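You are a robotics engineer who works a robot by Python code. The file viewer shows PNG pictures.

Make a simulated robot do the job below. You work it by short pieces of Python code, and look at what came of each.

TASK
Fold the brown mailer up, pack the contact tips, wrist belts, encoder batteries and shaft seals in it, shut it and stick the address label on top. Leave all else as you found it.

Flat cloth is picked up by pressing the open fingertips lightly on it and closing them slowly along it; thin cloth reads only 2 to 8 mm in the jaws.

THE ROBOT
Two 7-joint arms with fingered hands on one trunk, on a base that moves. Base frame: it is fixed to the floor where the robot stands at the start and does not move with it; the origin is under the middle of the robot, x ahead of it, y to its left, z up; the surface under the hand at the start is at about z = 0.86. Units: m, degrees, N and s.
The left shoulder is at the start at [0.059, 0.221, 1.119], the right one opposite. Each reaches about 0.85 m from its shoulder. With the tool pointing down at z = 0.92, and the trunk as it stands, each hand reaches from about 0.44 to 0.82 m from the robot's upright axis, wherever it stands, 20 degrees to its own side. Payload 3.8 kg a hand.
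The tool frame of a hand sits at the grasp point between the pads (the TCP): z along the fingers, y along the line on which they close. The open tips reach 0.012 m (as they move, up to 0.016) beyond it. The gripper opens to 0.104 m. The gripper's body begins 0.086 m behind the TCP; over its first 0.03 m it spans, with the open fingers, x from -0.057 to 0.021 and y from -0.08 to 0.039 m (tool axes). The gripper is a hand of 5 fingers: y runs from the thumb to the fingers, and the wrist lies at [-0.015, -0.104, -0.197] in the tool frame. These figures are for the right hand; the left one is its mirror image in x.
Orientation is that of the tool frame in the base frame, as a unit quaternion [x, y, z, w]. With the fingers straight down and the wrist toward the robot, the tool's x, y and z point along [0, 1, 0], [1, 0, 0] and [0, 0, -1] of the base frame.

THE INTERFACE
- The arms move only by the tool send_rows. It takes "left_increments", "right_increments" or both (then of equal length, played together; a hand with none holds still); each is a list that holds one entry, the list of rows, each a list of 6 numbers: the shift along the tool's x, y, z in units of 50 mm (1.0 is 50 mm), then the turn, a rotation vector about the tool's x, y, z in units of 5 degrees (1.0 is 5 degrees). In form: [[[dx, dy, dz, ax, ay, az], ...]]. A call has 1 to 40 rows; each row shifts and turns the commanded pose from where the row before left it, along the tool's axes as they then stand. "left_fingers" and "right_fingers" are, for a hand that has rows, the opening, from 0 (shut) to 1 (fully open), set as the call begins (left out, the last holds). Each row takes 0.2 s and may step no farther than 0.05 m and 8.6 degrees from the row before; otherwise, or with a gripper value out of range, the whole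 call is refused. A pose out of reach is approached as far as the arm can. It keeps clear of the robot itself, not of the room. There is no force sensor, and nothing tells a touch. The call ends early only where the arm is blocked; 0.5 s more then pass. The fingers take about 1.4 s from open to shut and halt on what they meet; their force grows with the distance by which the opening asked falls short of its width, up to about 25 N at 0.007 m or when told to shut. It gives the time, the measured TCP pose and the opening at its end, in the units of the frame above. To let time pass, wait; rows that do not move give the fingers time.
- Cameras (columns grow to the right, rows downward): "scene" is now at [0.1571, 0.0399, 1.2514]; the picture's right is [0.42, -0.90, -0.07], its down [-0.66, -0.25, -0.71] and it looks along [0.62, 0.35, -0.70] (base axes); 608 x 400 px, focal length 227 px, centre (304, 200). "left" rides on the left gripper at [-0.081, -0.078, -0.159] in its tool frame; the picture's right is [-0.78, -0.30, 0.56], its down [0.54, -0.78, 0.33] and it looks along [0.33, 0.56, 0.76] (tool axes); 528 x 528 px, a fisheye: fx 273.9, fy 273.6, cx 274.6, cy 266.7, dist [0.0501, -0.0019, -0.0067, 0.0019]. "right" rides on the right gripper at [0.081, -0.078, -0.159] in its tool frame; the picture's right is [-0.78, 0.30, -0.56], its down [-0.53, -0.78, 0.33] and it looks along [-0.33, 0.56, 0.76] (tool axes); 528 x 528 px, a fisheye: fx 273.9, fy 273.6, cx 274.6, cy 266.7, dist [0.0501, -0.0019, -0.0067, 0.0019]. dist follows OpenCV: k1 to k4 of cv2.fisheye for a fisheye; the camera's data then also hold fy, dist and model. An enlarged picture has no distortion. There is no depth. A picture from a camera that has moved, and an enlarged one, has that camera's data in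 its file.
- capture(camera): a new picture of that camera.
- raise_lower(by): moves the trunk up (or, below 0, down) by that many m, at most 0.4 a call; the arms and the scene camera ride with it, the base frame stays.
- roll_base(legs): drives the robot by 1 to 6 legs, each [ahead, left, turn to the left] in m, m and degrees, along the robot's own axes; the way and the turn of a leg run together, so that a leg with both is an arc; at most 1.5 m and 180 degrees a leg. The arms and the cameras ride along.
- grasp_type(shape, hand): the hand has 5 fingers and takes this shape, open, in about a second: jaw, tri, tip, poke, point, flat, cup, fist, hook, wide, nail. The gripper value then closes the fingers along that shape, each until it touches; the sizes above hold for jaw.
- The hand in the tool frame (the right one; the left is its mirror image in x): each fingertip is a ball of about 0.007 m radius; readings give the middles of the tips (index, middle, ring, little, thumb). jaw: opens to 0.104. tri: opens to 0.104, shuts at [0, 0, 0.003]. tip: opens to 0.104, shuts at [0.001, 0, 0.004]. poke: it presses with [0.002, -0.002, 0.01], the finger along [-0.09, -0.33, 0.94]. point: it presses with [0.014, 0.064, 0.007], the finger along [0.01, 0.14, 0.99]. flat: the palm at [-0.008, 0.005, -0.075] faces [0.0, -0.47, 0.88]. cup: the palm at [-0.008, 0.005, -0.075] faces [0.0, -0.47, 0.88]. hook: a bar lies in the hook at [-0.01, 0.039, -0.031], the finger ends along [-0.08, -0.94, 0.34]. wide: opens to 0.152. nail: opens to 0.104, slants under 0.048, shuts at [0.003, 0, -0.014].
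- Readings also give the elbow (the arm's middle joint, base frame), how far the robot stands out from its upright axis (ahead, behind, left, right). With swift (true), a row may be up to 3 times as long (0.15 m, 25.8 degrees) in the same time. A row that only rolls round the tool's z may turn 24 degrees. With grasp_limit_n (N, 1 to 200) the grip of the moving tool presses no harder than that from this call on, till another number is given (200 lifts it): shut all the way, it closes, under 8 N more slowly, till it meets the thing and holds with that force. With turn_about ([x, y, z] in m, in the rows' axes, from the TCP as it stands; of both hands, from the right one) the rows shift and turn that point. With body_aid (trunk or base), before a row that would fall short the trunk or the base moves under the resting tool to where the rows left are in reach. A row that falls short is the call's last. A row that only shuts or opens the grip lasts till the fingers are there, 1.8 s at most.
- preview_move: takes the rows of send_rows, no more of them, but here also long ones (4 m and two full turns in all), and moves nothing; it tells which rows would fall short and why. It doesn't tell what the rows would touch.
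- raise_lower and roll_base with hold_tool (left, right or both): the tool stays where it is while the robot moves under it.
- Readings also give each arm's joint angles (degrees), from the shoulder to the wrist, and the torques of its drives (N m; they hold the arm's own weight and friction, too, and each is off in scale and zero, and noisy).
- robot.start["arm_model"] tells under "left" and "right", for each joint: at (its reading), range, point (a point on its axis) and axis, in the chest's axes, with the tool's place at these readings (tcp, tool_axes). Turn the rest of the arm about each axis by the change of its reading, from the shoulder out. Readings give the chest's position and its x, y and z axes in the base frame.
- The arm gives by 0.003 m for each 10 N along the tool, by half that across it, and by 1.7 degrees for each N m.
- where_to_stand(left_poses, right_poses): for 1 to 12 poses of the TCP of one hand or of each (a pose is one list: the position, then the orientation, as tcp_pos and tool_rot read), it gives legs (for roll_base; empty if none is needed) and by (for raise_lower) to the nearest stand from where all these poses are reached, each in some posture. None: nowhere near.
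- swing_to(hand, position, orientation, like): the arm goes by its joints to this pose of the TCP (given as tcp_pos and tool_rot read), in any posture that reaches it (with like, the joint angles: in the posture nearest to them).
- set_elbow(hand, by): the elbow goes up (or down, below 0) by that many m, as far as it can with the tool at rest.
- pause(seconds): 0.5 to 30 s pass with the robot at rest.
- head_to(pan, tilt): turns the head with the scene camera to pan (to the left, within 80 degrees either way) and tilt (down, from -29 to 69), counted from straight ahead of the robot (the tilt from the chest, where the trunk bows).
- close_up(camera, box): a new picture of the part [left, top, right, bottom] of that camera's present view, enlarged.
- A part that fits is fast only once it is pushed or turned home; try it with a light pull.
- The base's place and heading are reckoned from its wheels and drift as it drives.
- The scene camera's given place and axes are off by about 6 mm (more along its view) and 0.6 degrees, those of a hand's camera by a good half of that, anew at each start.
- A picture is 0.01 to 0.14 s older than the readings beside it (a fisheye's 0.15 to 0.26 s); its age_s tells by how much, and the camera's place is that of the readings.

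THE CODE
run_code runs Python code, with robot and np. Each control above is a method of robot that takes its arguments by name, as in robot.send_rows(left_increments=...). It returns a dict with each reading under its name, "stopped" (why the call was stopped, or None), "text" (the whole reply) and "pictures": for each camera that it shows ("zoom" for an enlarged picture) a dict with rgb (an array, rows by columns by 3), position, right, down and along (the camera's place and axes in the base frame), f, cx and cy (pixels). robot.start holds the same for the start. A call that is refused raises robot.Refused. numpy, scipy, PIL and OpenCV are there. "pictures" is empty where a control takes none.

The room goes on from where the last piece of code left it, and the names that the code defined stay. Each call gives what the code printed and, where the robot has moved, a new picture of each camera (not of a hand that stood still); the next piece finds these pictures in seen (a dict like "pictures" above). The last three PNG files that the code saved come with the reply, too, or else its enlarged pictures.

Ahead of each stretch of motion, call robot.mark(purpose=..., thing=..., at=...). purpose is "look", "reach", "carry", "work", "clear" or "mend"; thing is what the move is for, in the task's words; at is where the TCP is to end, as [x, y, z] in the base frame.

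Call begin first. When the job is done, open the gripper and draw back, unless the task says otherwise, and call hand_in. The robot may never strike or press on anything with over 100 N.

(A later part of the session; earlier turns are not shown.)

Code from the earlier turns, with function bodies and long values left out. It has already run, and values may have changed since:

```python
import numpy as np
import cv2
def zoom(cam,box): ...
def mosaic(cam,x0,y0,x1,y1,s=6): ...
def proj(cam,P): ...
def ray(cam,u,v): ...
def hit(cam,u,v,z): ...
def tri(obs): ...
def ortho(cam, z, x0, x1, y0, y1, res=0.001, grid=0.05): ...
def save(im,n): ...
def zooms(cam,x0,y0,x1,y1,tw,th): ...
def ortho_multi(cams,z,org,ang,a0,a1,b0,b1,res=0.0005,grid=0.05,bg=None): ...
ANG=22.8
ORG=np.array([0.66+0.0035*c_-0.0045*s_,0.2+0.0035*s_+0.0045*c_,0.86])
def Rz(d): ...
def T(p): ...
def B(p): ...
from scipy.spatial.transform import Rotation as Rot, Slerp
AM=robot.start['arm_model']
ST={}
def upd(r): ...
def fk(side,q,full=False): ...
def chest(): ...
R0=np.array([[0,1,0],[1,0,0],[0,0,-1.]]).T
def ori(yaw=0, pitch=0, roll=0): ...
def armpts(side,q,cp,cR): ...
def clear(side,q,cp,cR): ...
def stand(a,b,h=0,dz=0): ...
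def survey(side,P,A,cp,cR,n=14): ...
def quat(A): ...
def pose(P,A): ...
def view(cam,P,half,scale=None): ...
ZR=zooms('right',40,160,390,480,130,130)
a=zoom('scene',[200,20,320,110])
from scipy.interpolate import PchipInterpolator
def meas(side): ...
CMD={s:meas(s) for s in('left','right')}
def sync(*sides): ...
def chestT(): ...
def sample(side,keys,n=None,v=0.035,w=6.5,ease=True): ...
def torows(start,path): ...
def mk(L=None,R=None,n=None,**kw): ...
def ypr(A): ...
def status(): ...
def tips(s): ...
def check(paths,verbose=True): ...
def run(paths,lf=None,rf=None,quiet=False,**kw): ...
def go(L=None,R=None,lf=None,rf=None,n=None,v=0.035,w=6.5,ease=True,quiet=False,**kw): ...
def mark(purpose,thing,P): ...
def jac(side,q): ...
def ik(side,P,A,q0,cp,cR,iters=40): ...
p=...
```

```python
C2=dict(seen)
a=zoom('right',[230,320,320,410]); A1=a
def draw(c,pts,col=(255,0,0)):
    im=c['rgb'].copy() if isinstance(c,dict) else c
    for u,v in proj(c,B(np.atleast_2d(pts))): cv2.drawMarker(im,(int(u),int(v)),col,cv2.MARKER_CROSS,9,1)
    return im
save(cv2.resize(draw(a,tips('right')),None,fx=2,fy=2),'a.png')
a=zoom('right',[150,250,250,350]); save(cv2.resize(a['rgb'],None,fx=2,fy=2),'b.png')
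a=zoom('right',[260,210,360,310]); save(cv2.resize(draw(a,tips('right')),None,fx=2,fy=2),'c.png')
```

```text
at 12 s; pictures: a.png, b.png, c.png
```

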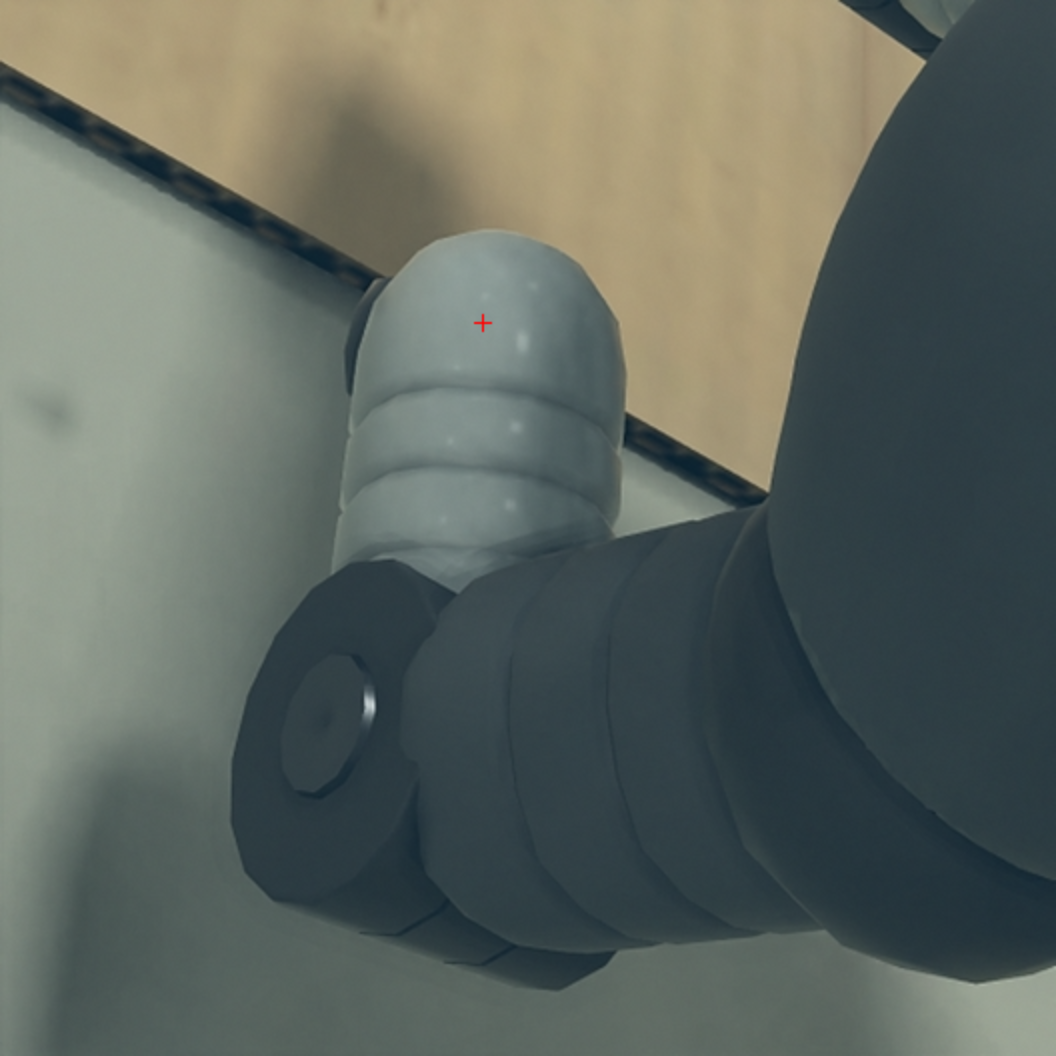

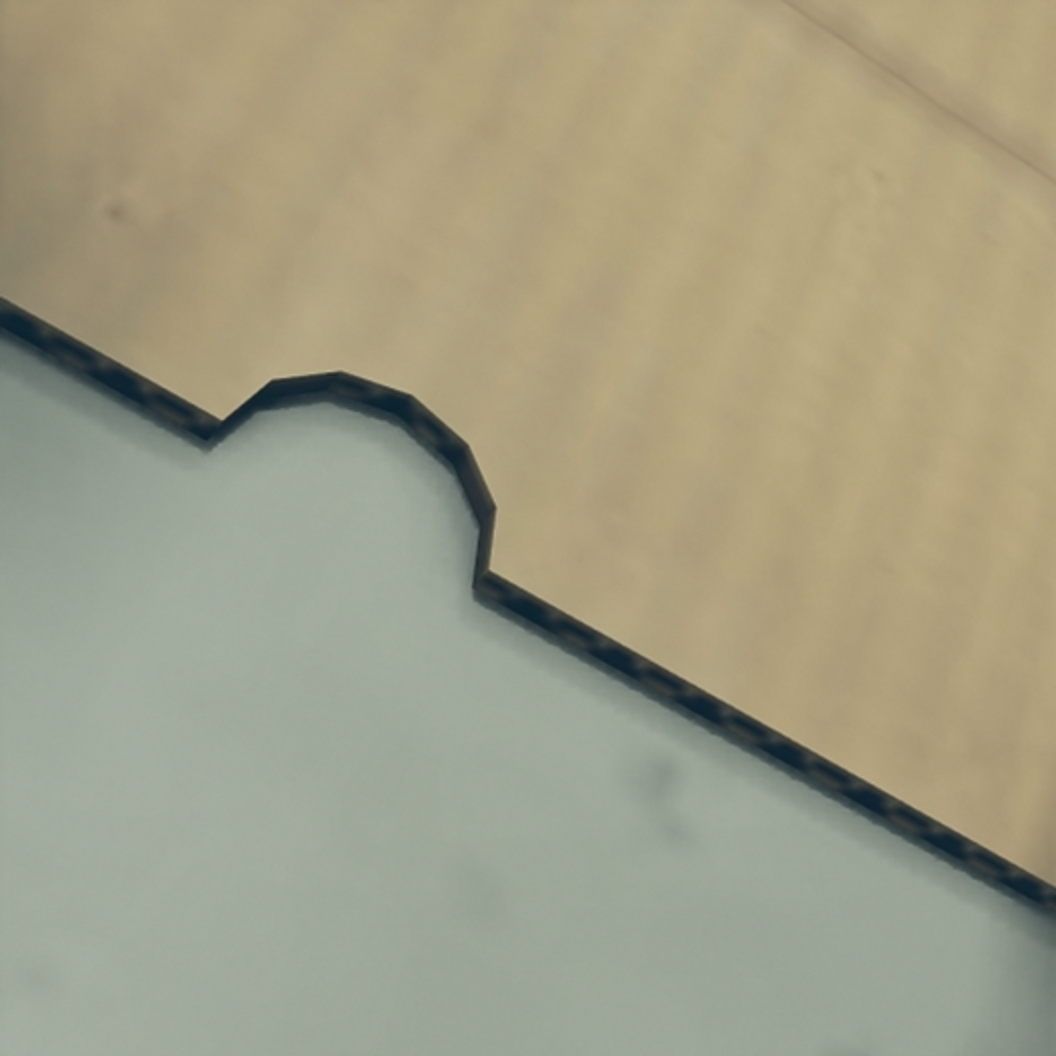

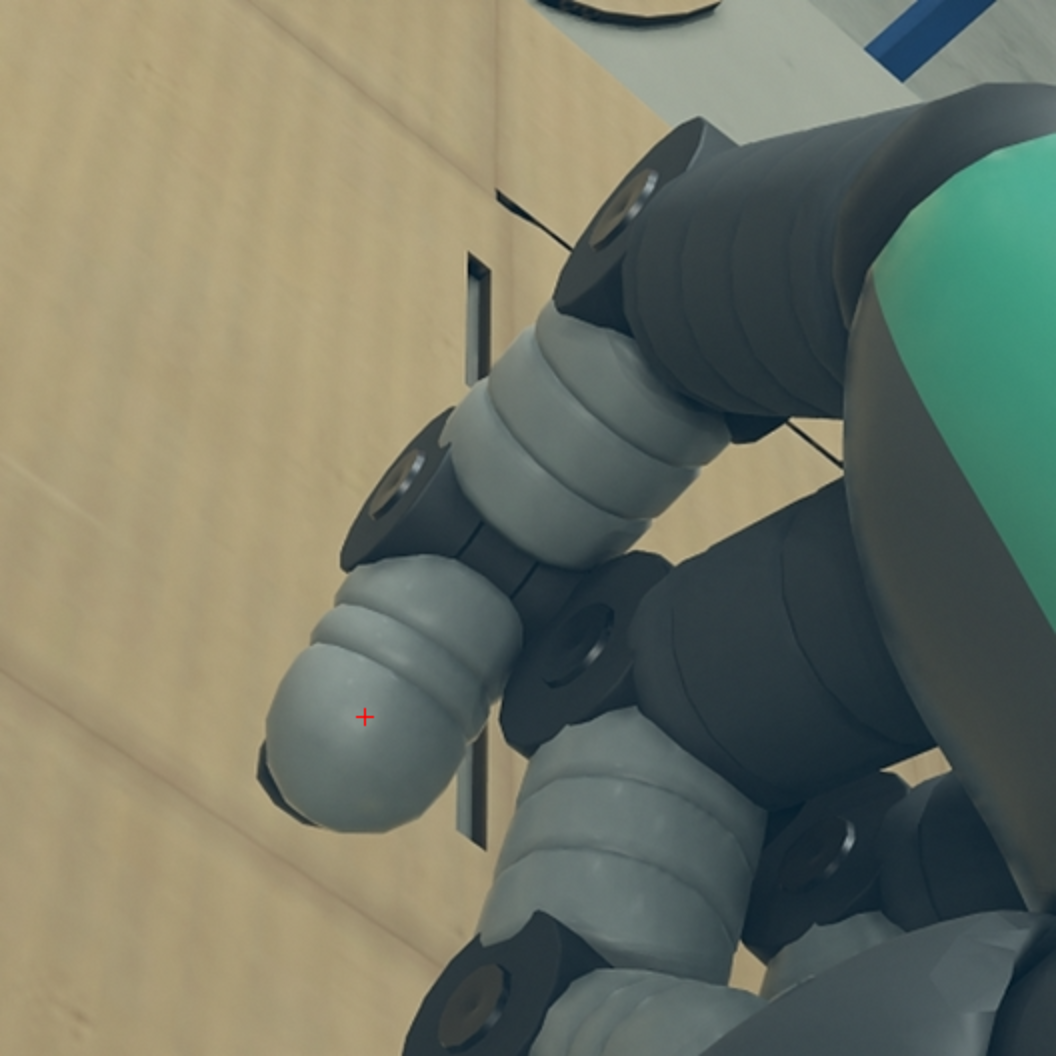

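```python
def toolpt(cam,side,u,v,x):
    p,A=meas(side); o=A.T@(T(cam['position'])-p); d=A.T@(Rz(-ANG)@ray(cam,u,v)); return o+d*(x-o[0])/d[0]
for x in (0.008,0.010,0.012): print('thumb IP',toolpt(A1,'right',327/2,724/2,x))
for x in (0.005,0.007): print('nail front/back',toolpt(A1,'right',385/2,278/2,x),toolpt(A1,'right',350/2,392/2,x))
for x in (0.007,0.009): print('index DIP',toolpt(a,'right',398/2,484/2,x),'PIP',toolpt(a,'right',625/2,208/2,x))
b=zoom('right',[150,250,250,350])
for z in (0.86,0.862): print(T(hit(b,219/2,423/2,z)),T(hit(b,488/2,571/2,z)),T(hit(b,208/2,449/2,z-0.003)),T(hit(b,476/2,596/2,z-0.003)))
ZR=zooms('right',10,80,370,430,130,130)
ZL=zooms('left',200,20,440+10,500,130,130)
save(np.hstack([ortho_multi(ZR,0.86,ORG,ANG,-0.2,0.15,-0.15,0.2,res=0.0005),ortho_multi(ZL,0.86,ORG,ANG,-0.2,0.15,-0.15,0.2,res=0.0005)]),'a.png')
```

```text
thumb IP [ 0.008  -0.0532 -0.024 ]
thumb IP [ 0.01   -0.0539 -0.0276]
thumb IP [ 0.012  -0.0546 -0.0312]
nail front/back [ 0.005  -0.0264 -0.0083] [ 0.005  -0.0335 -0.0088]
nail front/back [ 0.007  -0.0277 -0.0121] [ 0.007  -0.0347 -0.0126]
index DIP [ 0.007   0.0414 -0.0209] PIP [ 0.007   0.0577 -0.0393]
index DIP [ 0.009   0.0382 -0.0245] PIP [ 0.009   0.054  -0.0425]
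[-0.1625  0.009   0.    ] [-0.1624 -0.0136  0.    ] [-0.1627  0.0085 -0.003 ] [-0.1627 -0.0143 -0.003 ]
[-0.1642  0.0092  0.002 ] [-0.1641 -0.0132  0.002 ] [-0.1643  0.0087 -0.001 ] [-0.1643 -0.0138 -0.001 ]
at 12 s; pictures: a.png
```

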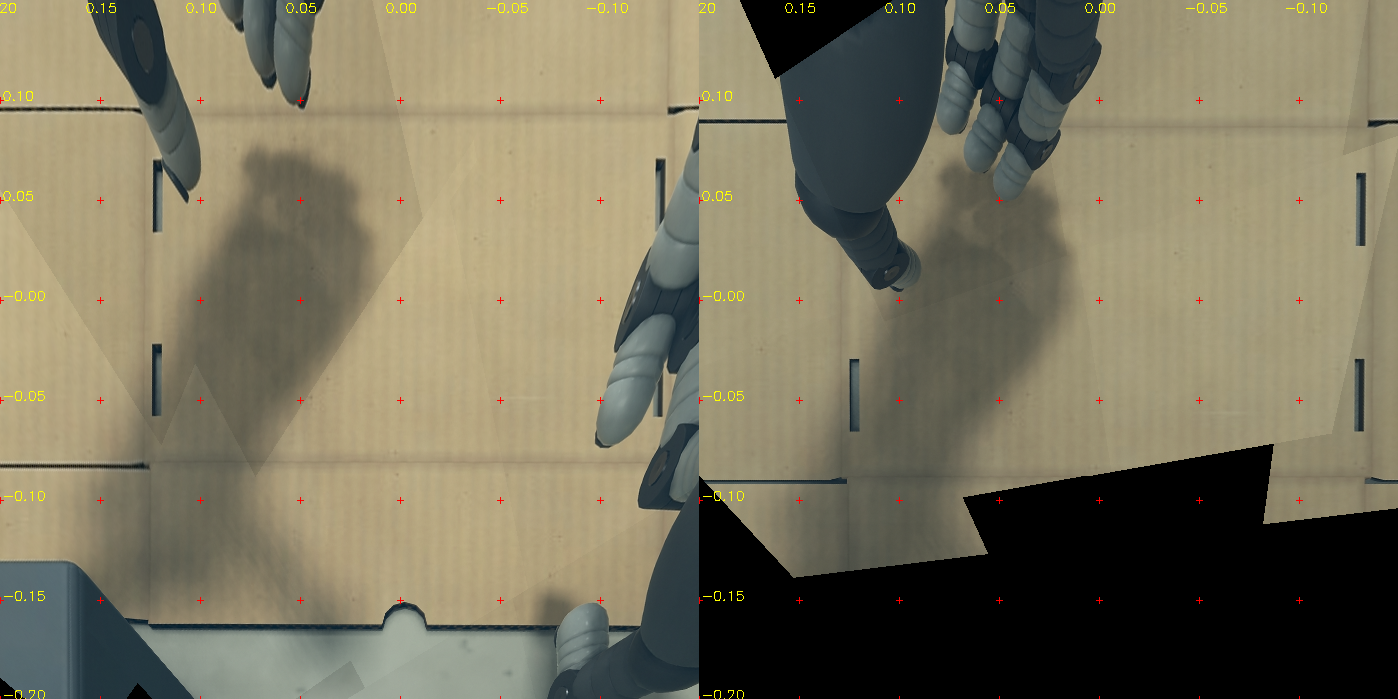

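```python
a=zoom('right',[155,100,235,180]); save(cv2.resize(draw(a,tips('left')),None,fx=2.5,fy=2.5,interpolation=cv2.INTER_CUBIC),'a.png'); print(a['f'])
a=zoom('left',[260,325,330,395]); save(cv2.resize(draw(a,tips('left')),None,fx=2,fy=2,interpolation=cv2.INTER_CUBIC),'b.png')
a=zoom('scene',[300,190,400,256]); save(cv2.resize(draw(a,tips('right')),None,fx=2,fy=2,interpolation=cv2.INTER_CUBIC),'c.png')
```

```text
1316.9
at 12 s; pictures: a.png, b.png, c.png
```

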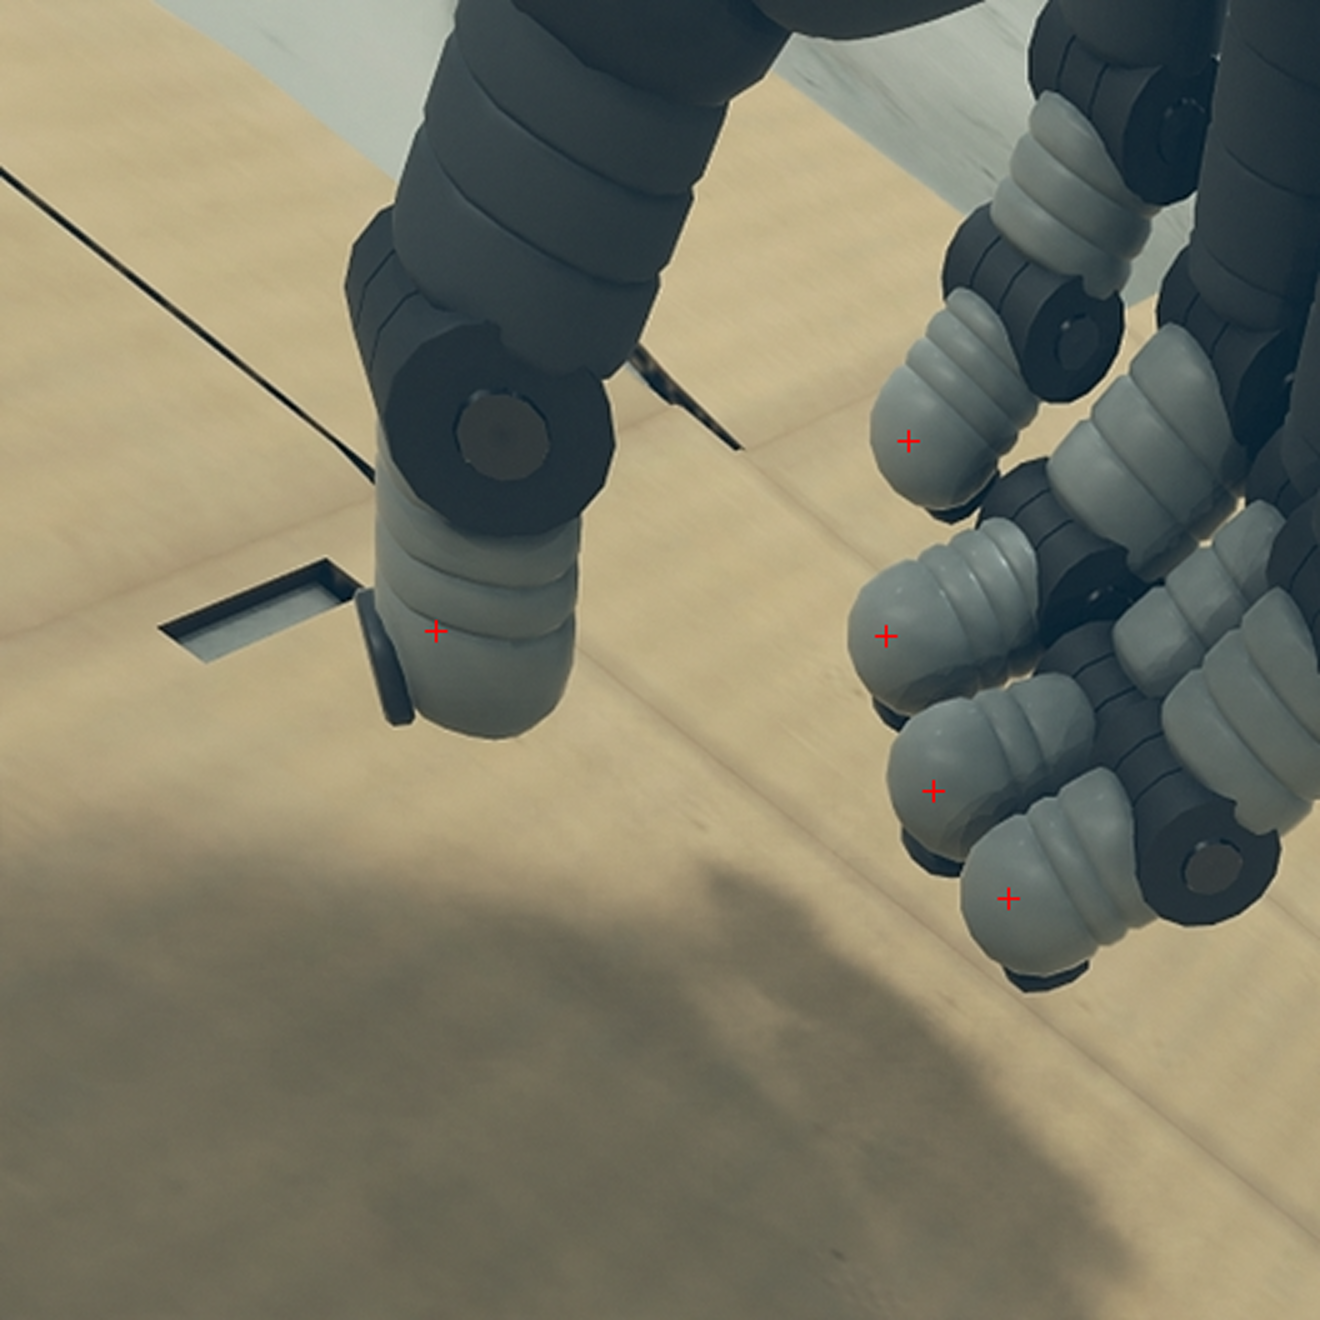

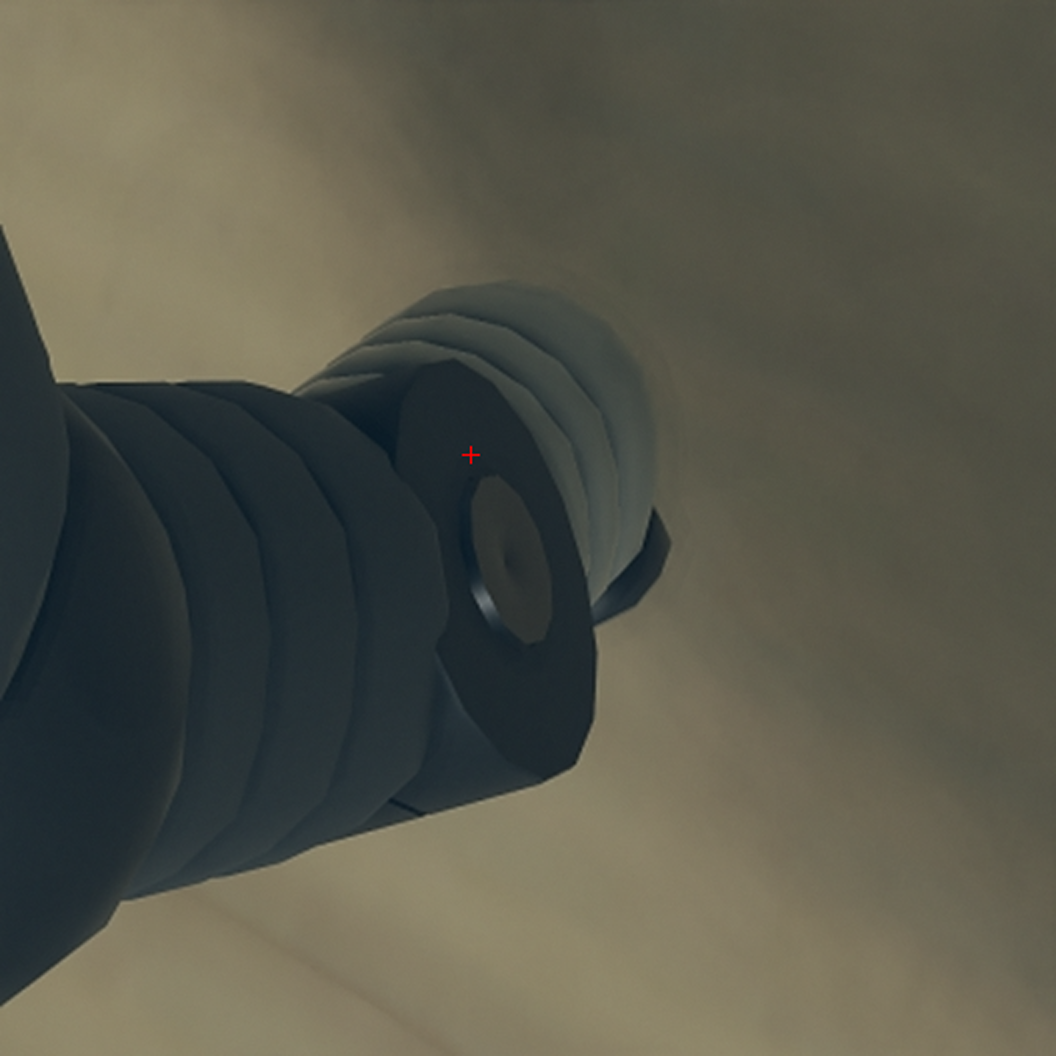

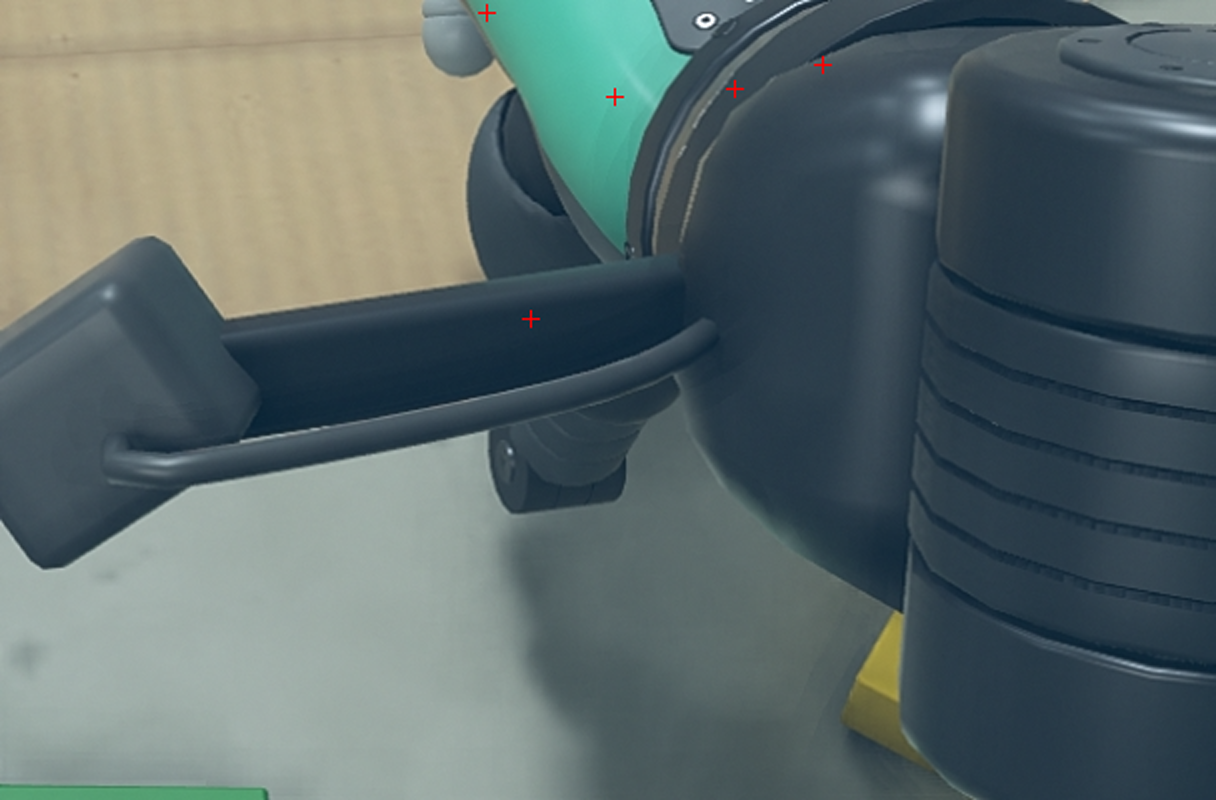

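```python
def at(X,A,pt): return (np.array(X,float)-A@np.array(pt),A)
TH=np.array([0.0016,-0.0284,-0.0152])
CMD['left']=(meas('left')[0].copy(),CMD['left'][1])
A8=ori(0,8)
mark('reach','front wall of the brown mailer',at([-0.18,-0.055,0.007],A8,TH)[0])
r=go(L=[([0.02,0.07,0.011],ori(-45,0))],R=[at([-0.183,-0.057,0.02],A8,TH),at([-0.18,-0.055,0.007],A8,TH)],v=0.012,w=4)
print(tips('right')); print(tips('left')); print(ST['right_fingertips'],ST['left_fingertips'])
a=zoom('right',[220,310,320,410]); save(cv2.resize(draw(a,tips('right')),None,fx=2,fy=2),'a.png')
```

```text
left jaw p [0.0191 0.0667 0.0144] ypr [-44.7   0.2   0.3] err mm [-0.9 -3.3  3.4] deg 0.4 gap 0.0429 q [71.9, 12.6, -47.6, 64.5, 53.9, -69.0, -9.1] elb [-0.317  0.32   0.142]
right nail p [-0.1506 -0.0569 -0.0026] ypr [0.1 8.1 0. ] err mm [-0.8 -0.3  1.5] deg 0.2 gap 0.0417 q [84.3, 53.2, -89.4, 127.4, -149.1, 76.0, -99.0] elb [-0.396 -0.378  0.206]
[[-0.1249 -0.0567  0.0154]
 [-0.1613 -0.0661  0.0437]
 [-0.1653 -0.0826  0.0507]
 [-0.1669 -0.0939  0.0583]
 [-0.1803 -0.0561  0.0082]]
[[ 0.0351  0.0427  0.0106]
 [ 0.0463  0.0546  0.0098]
 [ 0.0573  0.0666  0.0149]
 [ 0.0707  0.0755  0.0269]
 [-0.0011  0.0874  0.011 ]]
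[[0.0001, 0.028, -0.0142], [-0.0092, -0.0041, -0.0474], [-0.0257, -0.0071, -0.0549], [-0.037, -0.0076, -0.0626], [0.0008, -0.0279, -0.0149]] [[-0.0058, 0.0283, 0.0039], [0.0105, 0.0279, 0.0047], [0.0268, 0.0273, -0.0003], [0.0426, 0.0306, -0.0122], [0.0005, -0.0289, 0.0033]]
at 14 s; pictures: scene, right, left, a.png
```

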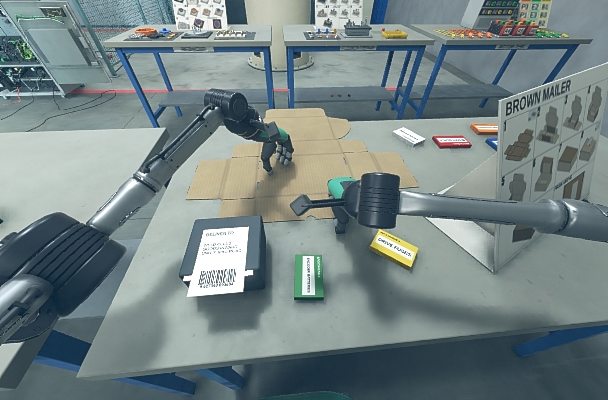

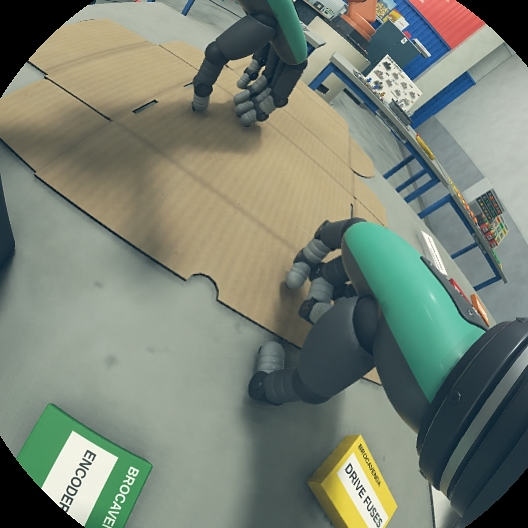

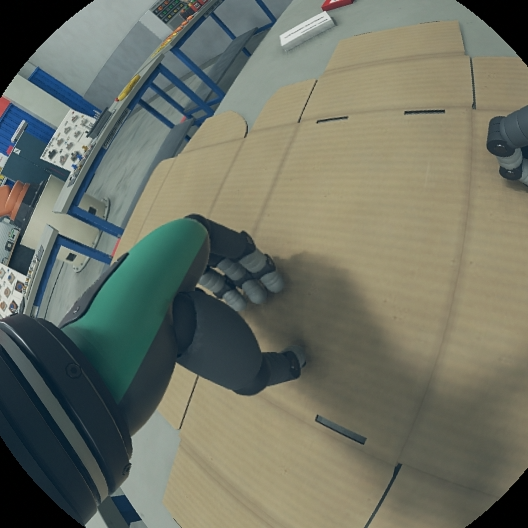

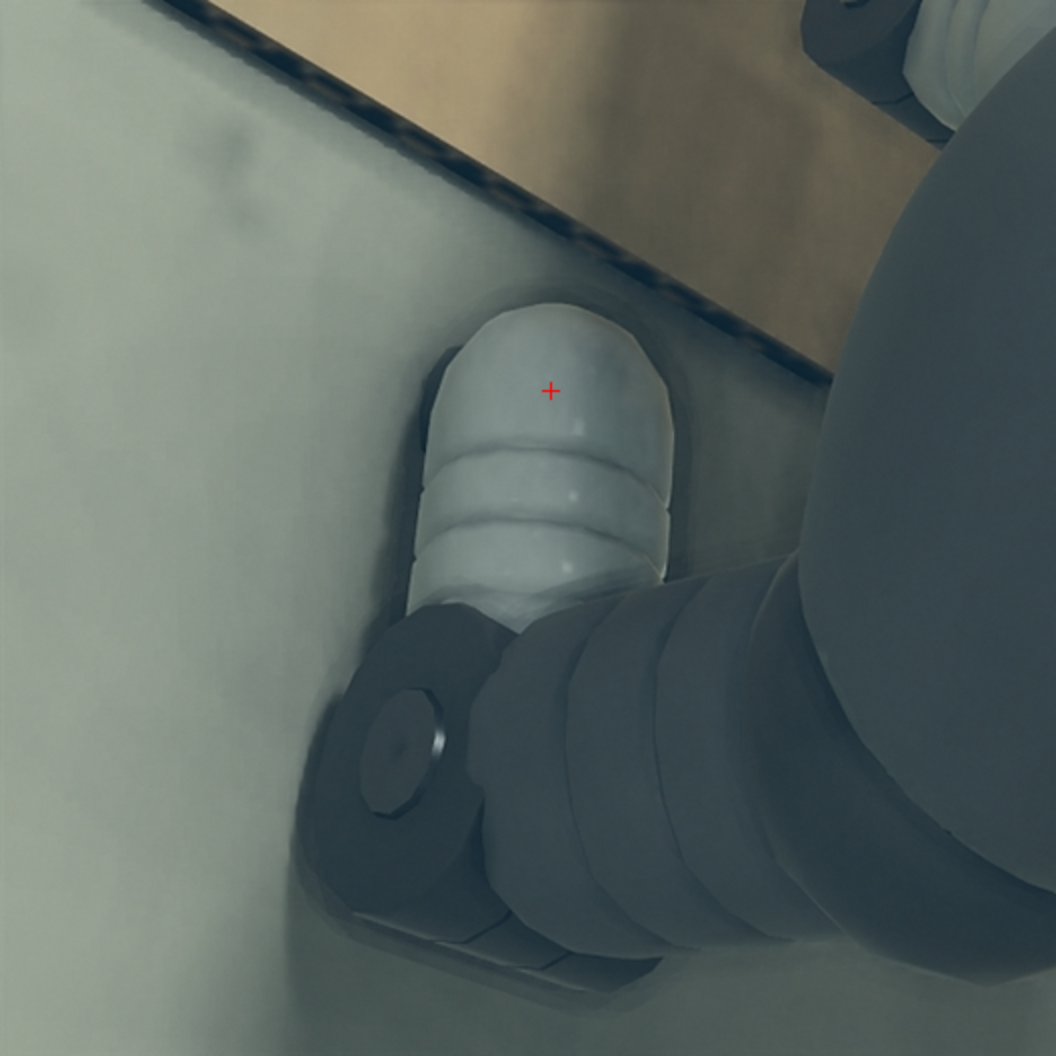

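```python
CMD['left']=(CMD['left'][0]+np.array([0.0002,-0.0035,-0.0003]),CMD['left'][1])
mark('work','front wall of the brown mailer',at([-0.166,-0.055,0.007],A8,TH)[0])
r=go(L=[(CMD['left'][0]+[0,0,-0.001],None)],R=[at([-0.165,-0.055,0.0072],A8,TH)],n=4)
print(tips('right')[4]); print(ST['right_fingertips'][4])
a=zoom('right',[220,310,320,410]); save(cv2.resize(draw(a,tips('right')),None,fx=2,fy=2),'a.png')
```

```text
left jaw p [0.02   0.0655 0.0156] ypr [-44.8  -0.1   0.1] err mm [-0.2 -1.   5.9] deg 0.2 gap 0.0408 q [72.1, 12.4, -47.6, 64.1, 54.1, -69.3, -9.2] elb [-0.316  0.319  0.142]
right nail p [-0.1356 -0.0579 -0.0027] ypr [ 0.   7.9 -0.1] err mm [-0.8 -1.3  1.2] deg 0.1 gap 0.0417 q [84.7, 52.1, -88.9, 124.3, -147.9, 74.7, -100.5] elb [-0.395 -0.373  0.207]
[-0.1682 -0.0559  0.008 ]
[0.0019, -0.0308, -0.0151]
at 15 s; pictures: scene, right, a.png
```

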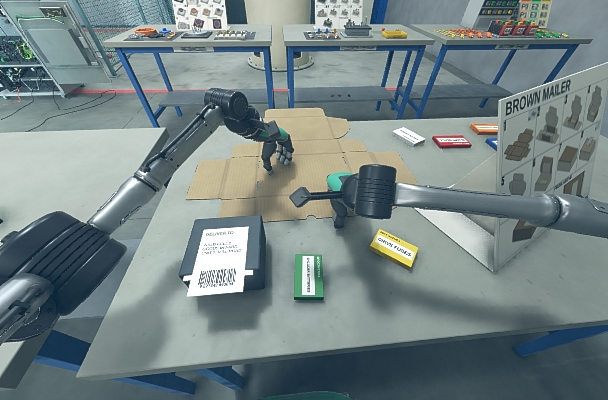

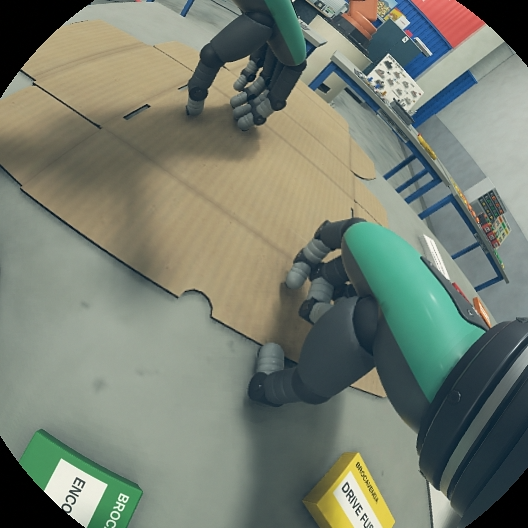

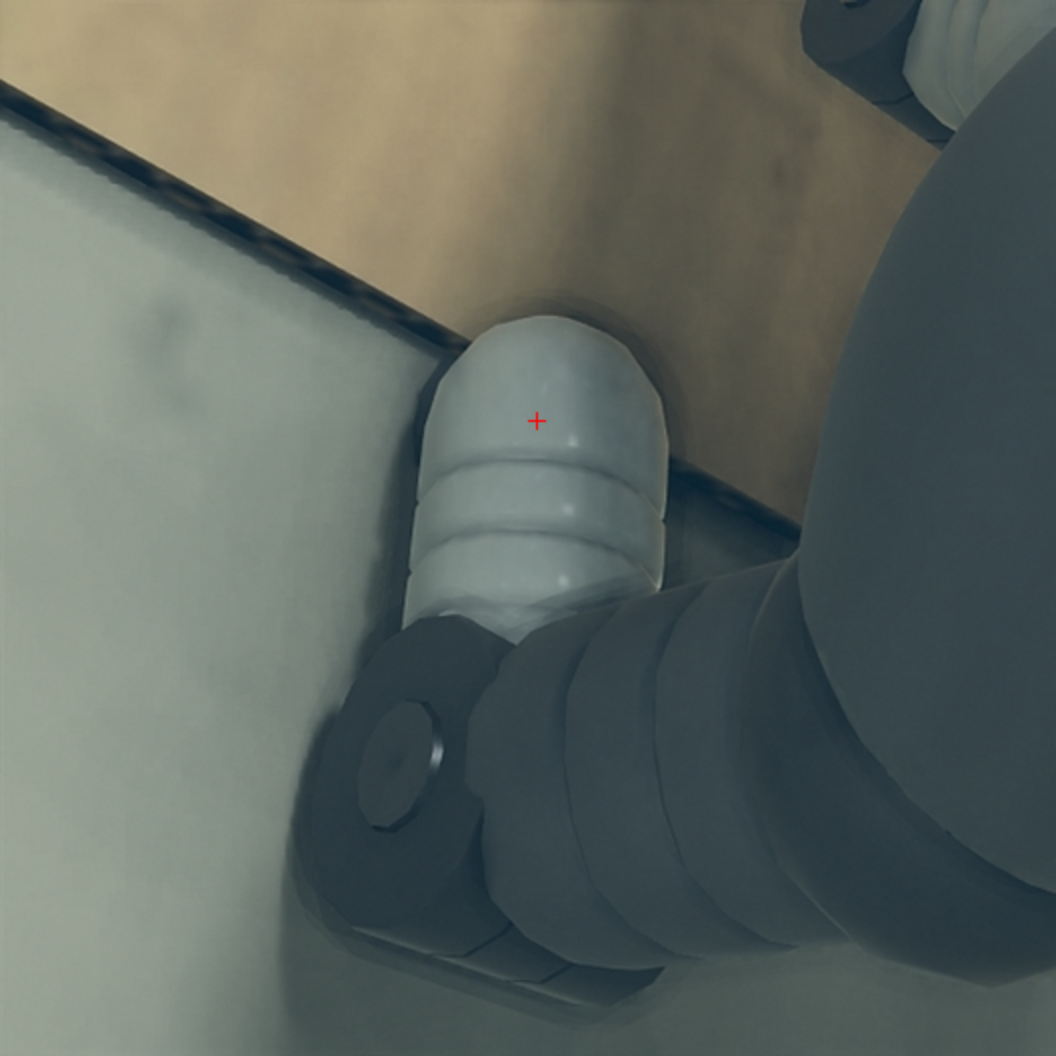

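```python
def arc(h,rel,deg):
    # front wall: near edge rises
    c,s=np.cos(np.radians(deg)),np.sin(np.radians(deg)); return np.array([h[0]+rel[0]*c+rel[1]*s,h[1]-rel[0]*s+rel[1]*c])
keys=[]
for th in (5,10,15,20,25):
    a_,z_=arc((-0.085,0.0015),(-0.0792,0.0057),th); keys.append(at([a_,-0.055,z_],ori(0,8-th*0.3),TH))
mark('work','front wall of the brown mailer',keys[-1][0])
r=go(R=keys,n=7)
print(tips('right')[4]); print(ST['right_fingertips'][4])
a=zoom('right',[200,290,340,430]); save(cv2.resize(draw(a,tips('right')),None,fx=2,fy=2),'a.png')
```

```text
left jaw p [0.0196 0.0661 0.0134] ypr [-44.8   0.1  -0.1] err mm [-0.6 -0.4  3.7] deg 0.2 gap 0.0425 q [72.0, 12.4, -47.5, 64.4, 54.1, -69.1, -9.1] elb [-0.316  0.322  0.142]
right nail p [-0.1262 -0.0566  0.0252] ypr [-0.4  0.4 -0.3] err mm [-0.3 -0.   0. ] deg 0.5 gap 0.0417 q [89.2, 49.4, -84.9, 118.7, -133.0, 77.8, -108.0] elb [-0.38  -0.364  0.222]
[-0.156  -0.0554  0.0405]
[0.0009, -0.0298, -0.0155]
at 17 s; pictures: scene, right, a.png
```

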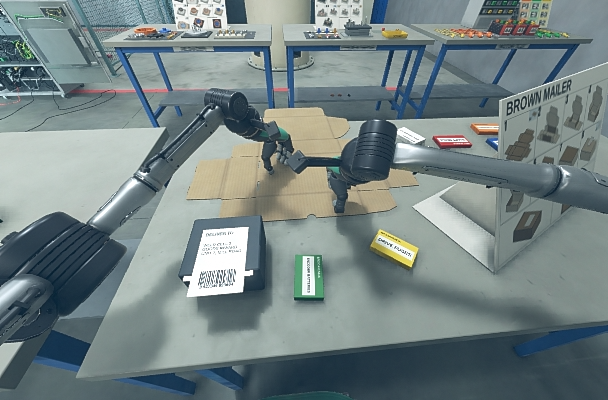

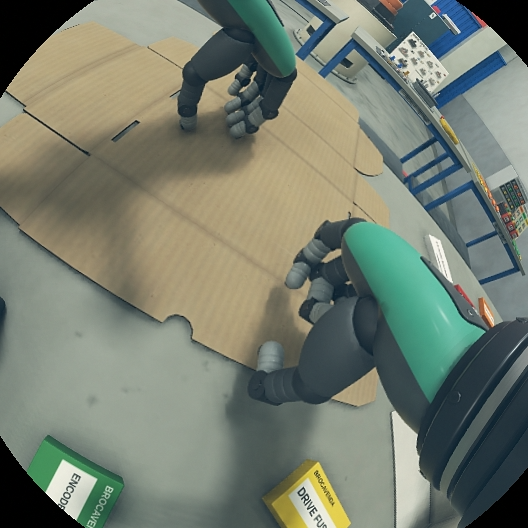

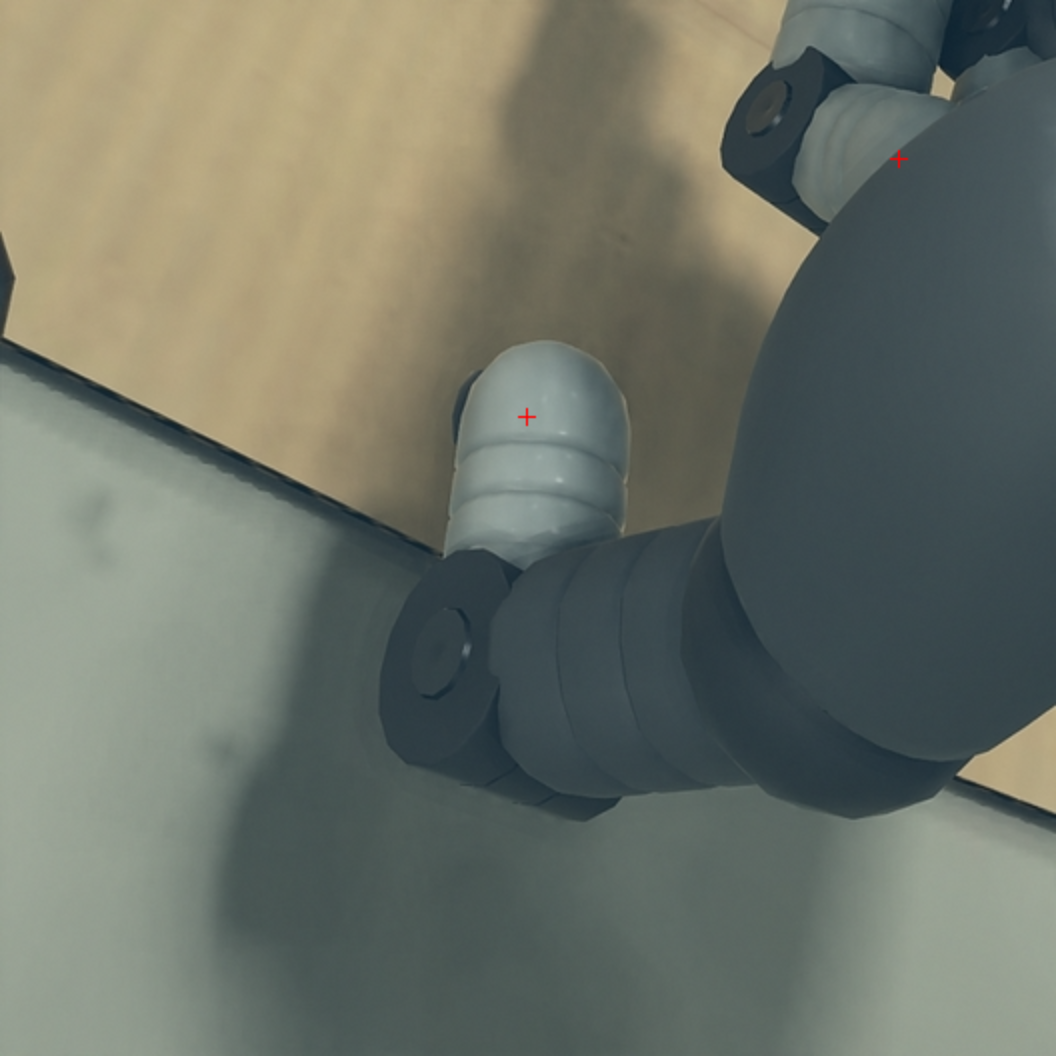

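```python
b2=zoom('right',[140,285,220,365]); save(cv2.resize(b2['rgb'],None,fx=2,fy=2),'a.png')
b3=zoom('scene',[290,195,350,235]); save(cv2.resize(b3['rgb'],None,fx=2,fy=2),'b.png')
ZR=zooms('right',10,80,370,430,130,130)
save(ortho_multi(ZR,0.863,ORG,ANG,-0.2,0.15,-0.25,0.25,res=0.0004),'c.png')
```

```text
at 17 s; pictures: a.png, b.png, c.png
```

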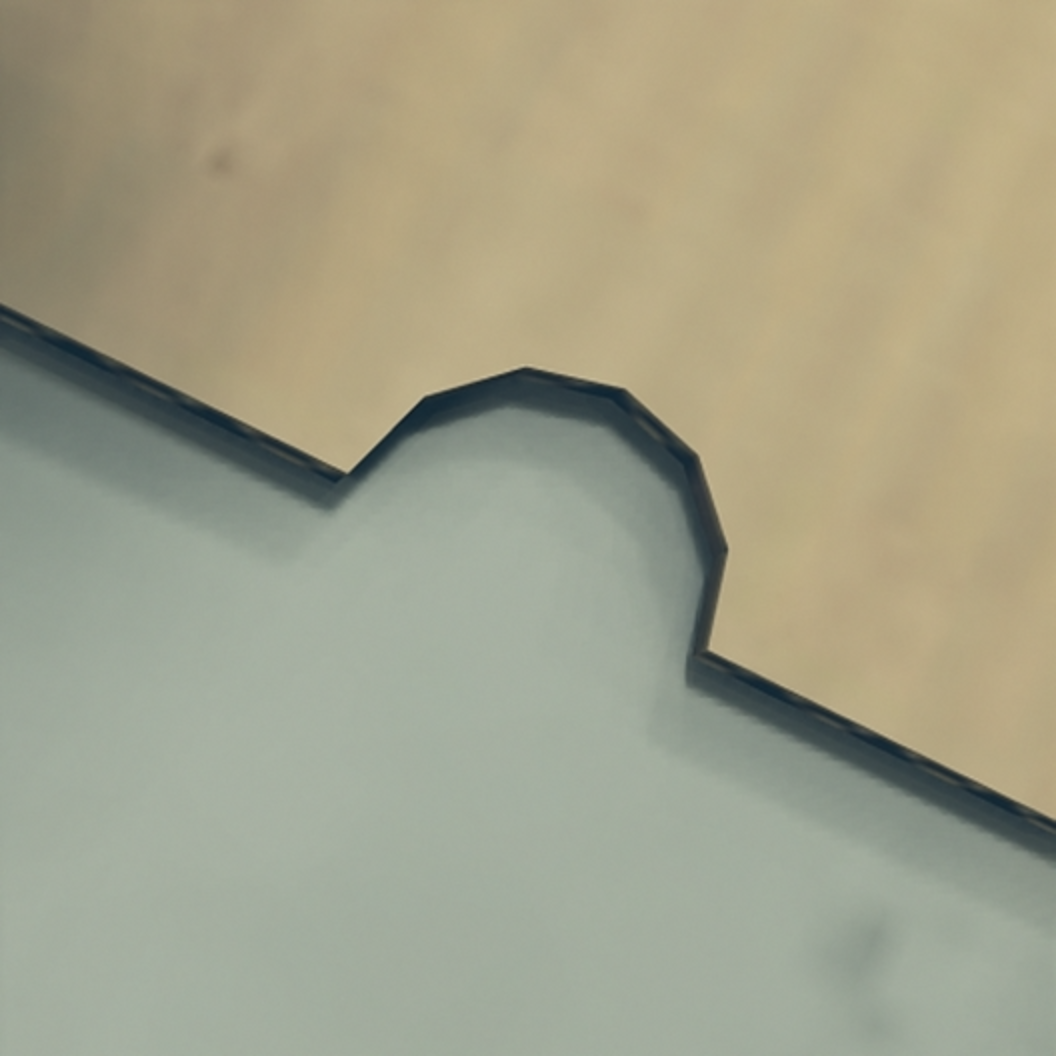

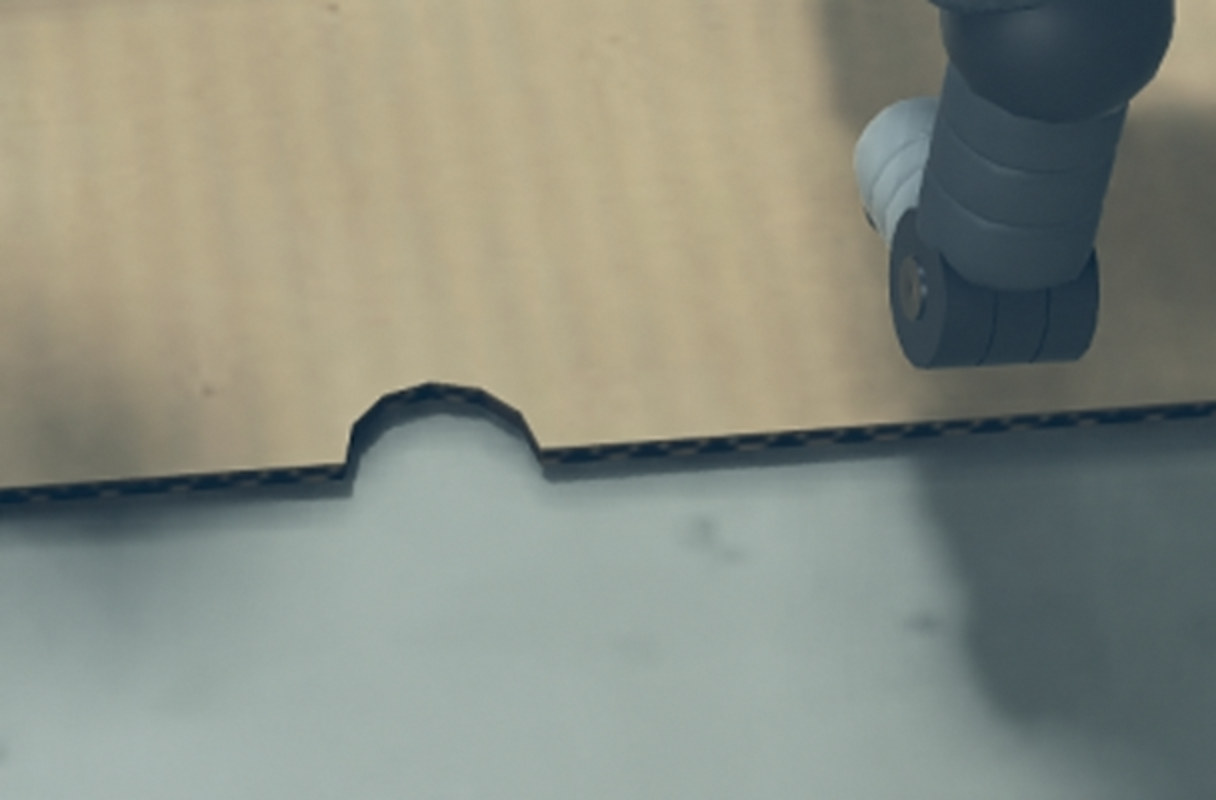

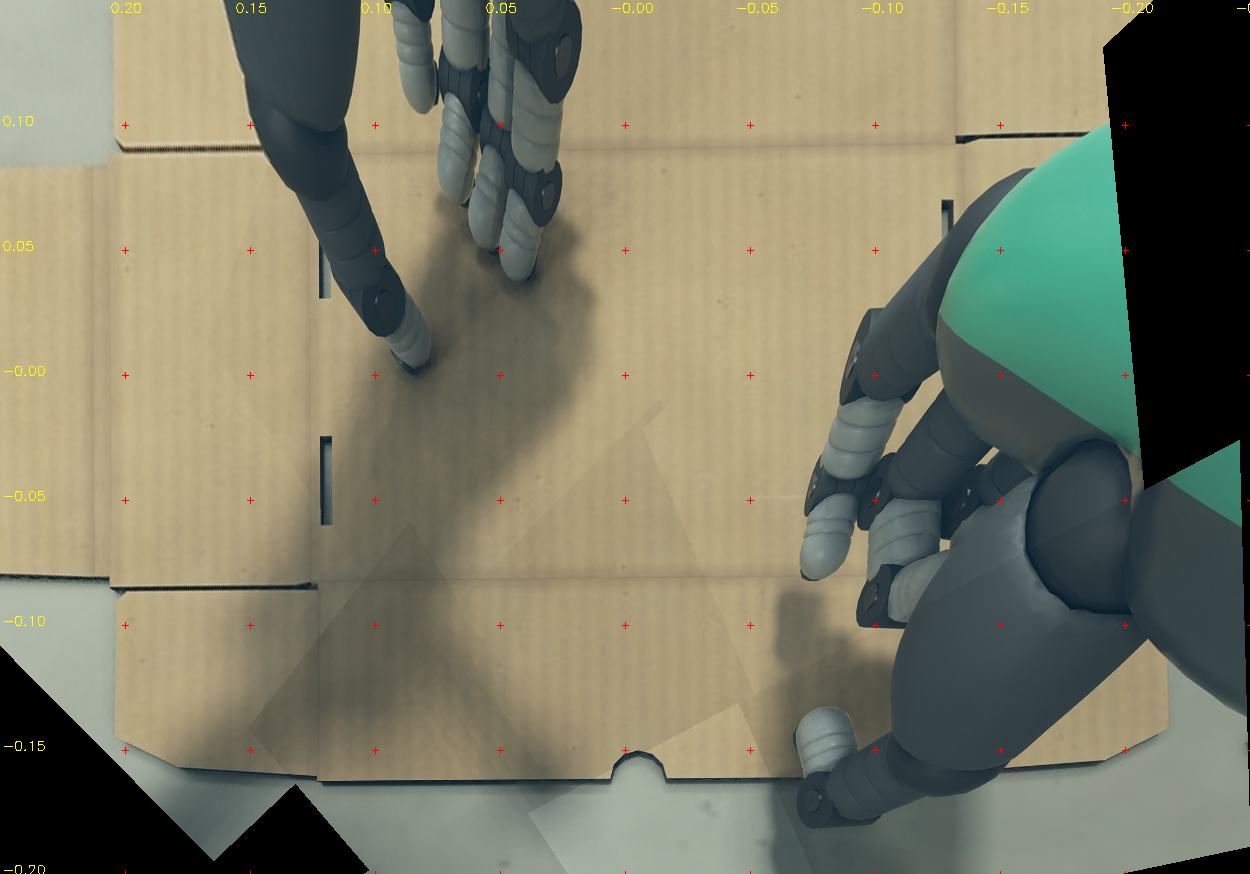

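```python
for z in (0.865,0.866,0.867): print(T(hit(b2,347/2,473/2,z)),T(hit(b2,708/2,650/2,z)))
print('shadow',T(hit(b2,330/2,510/2,0.86)),T(hit(b2,690/2,685/2,0.86)))
A8=ori(0,8)
mark('mend','front wall of the brown mailer',at([-0.175,-0.045,0.008],A8,TH)[0])
r=go(L=[([0.022,0.064,0.024],None),([0.025,0.06,0.024],None),([0.025,0.06,0.020],None)],R=[at([-0.172,-0.05,0.028],ori(0,4),TH),at([-0.176,-0.045,0.012],A8,TH)],lf=1.0,n=5,quiet=True)
r=go(L=[([0.025,0.06,0.0075],None)],R=[at([-0.174,-0.045,0.0080],A8,TH)],n=3)
print(tips('right')[4]); print(tips('left'))
a=zoom('right',[200,290,340,430]); save(cv2.resize(draw(a,tips('right')),None,fx=2,fy=2),'a.png'); b2=a
```

```text
[-0.1619  0.0062  0.005 ] [-0.1617 -0.0162  0.005 ]
[-0.1622  0.0063  0.006 ] [-0.162 -0.016  0.006]
[-0.1624  0.0065  0.007 ] [-0.1622 -0.0158  0.007 ]
shadow [-0.1629  0.0054  0.    ] [-0.1627 -0.0174  0.    ]
left jaw p [0.0237 0.0594 0.013 ] ypr [-44.7   0.8   0.3] err mm [-1.3 -0.6  5.5] deg 0.9 gap 0.1016 q [72.3, 11.1, -47.5, 62.4, 53.7, -68.0, -9.7] elb [-0.314  0.315  0.147]
right nail p [-0.1449 -0.0471 -0.0037] ypr [-0.2  8.2 -0.2] err mm [-1.2 -0.5 -0.6] deg 0.3 gap 0.0417 q [84.3, 50.8, -89.2, 125.6, -149.2, 76.9, -98.5] elb [-0.39  -0.369  0.204]
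[-0.1766 -0.0461  0.0074]
[[ 0.0624  0.0133  0.0111]
 [ 0.0735  0.0262  0.0101]
 [ 0.086   0.0372  0.0137]
 [ 0.0943  0.0497  0.0328]
 [-0.0195  0.1014  0.01  ]]
at 19 s; pictures: scene, right, left, a.png
```

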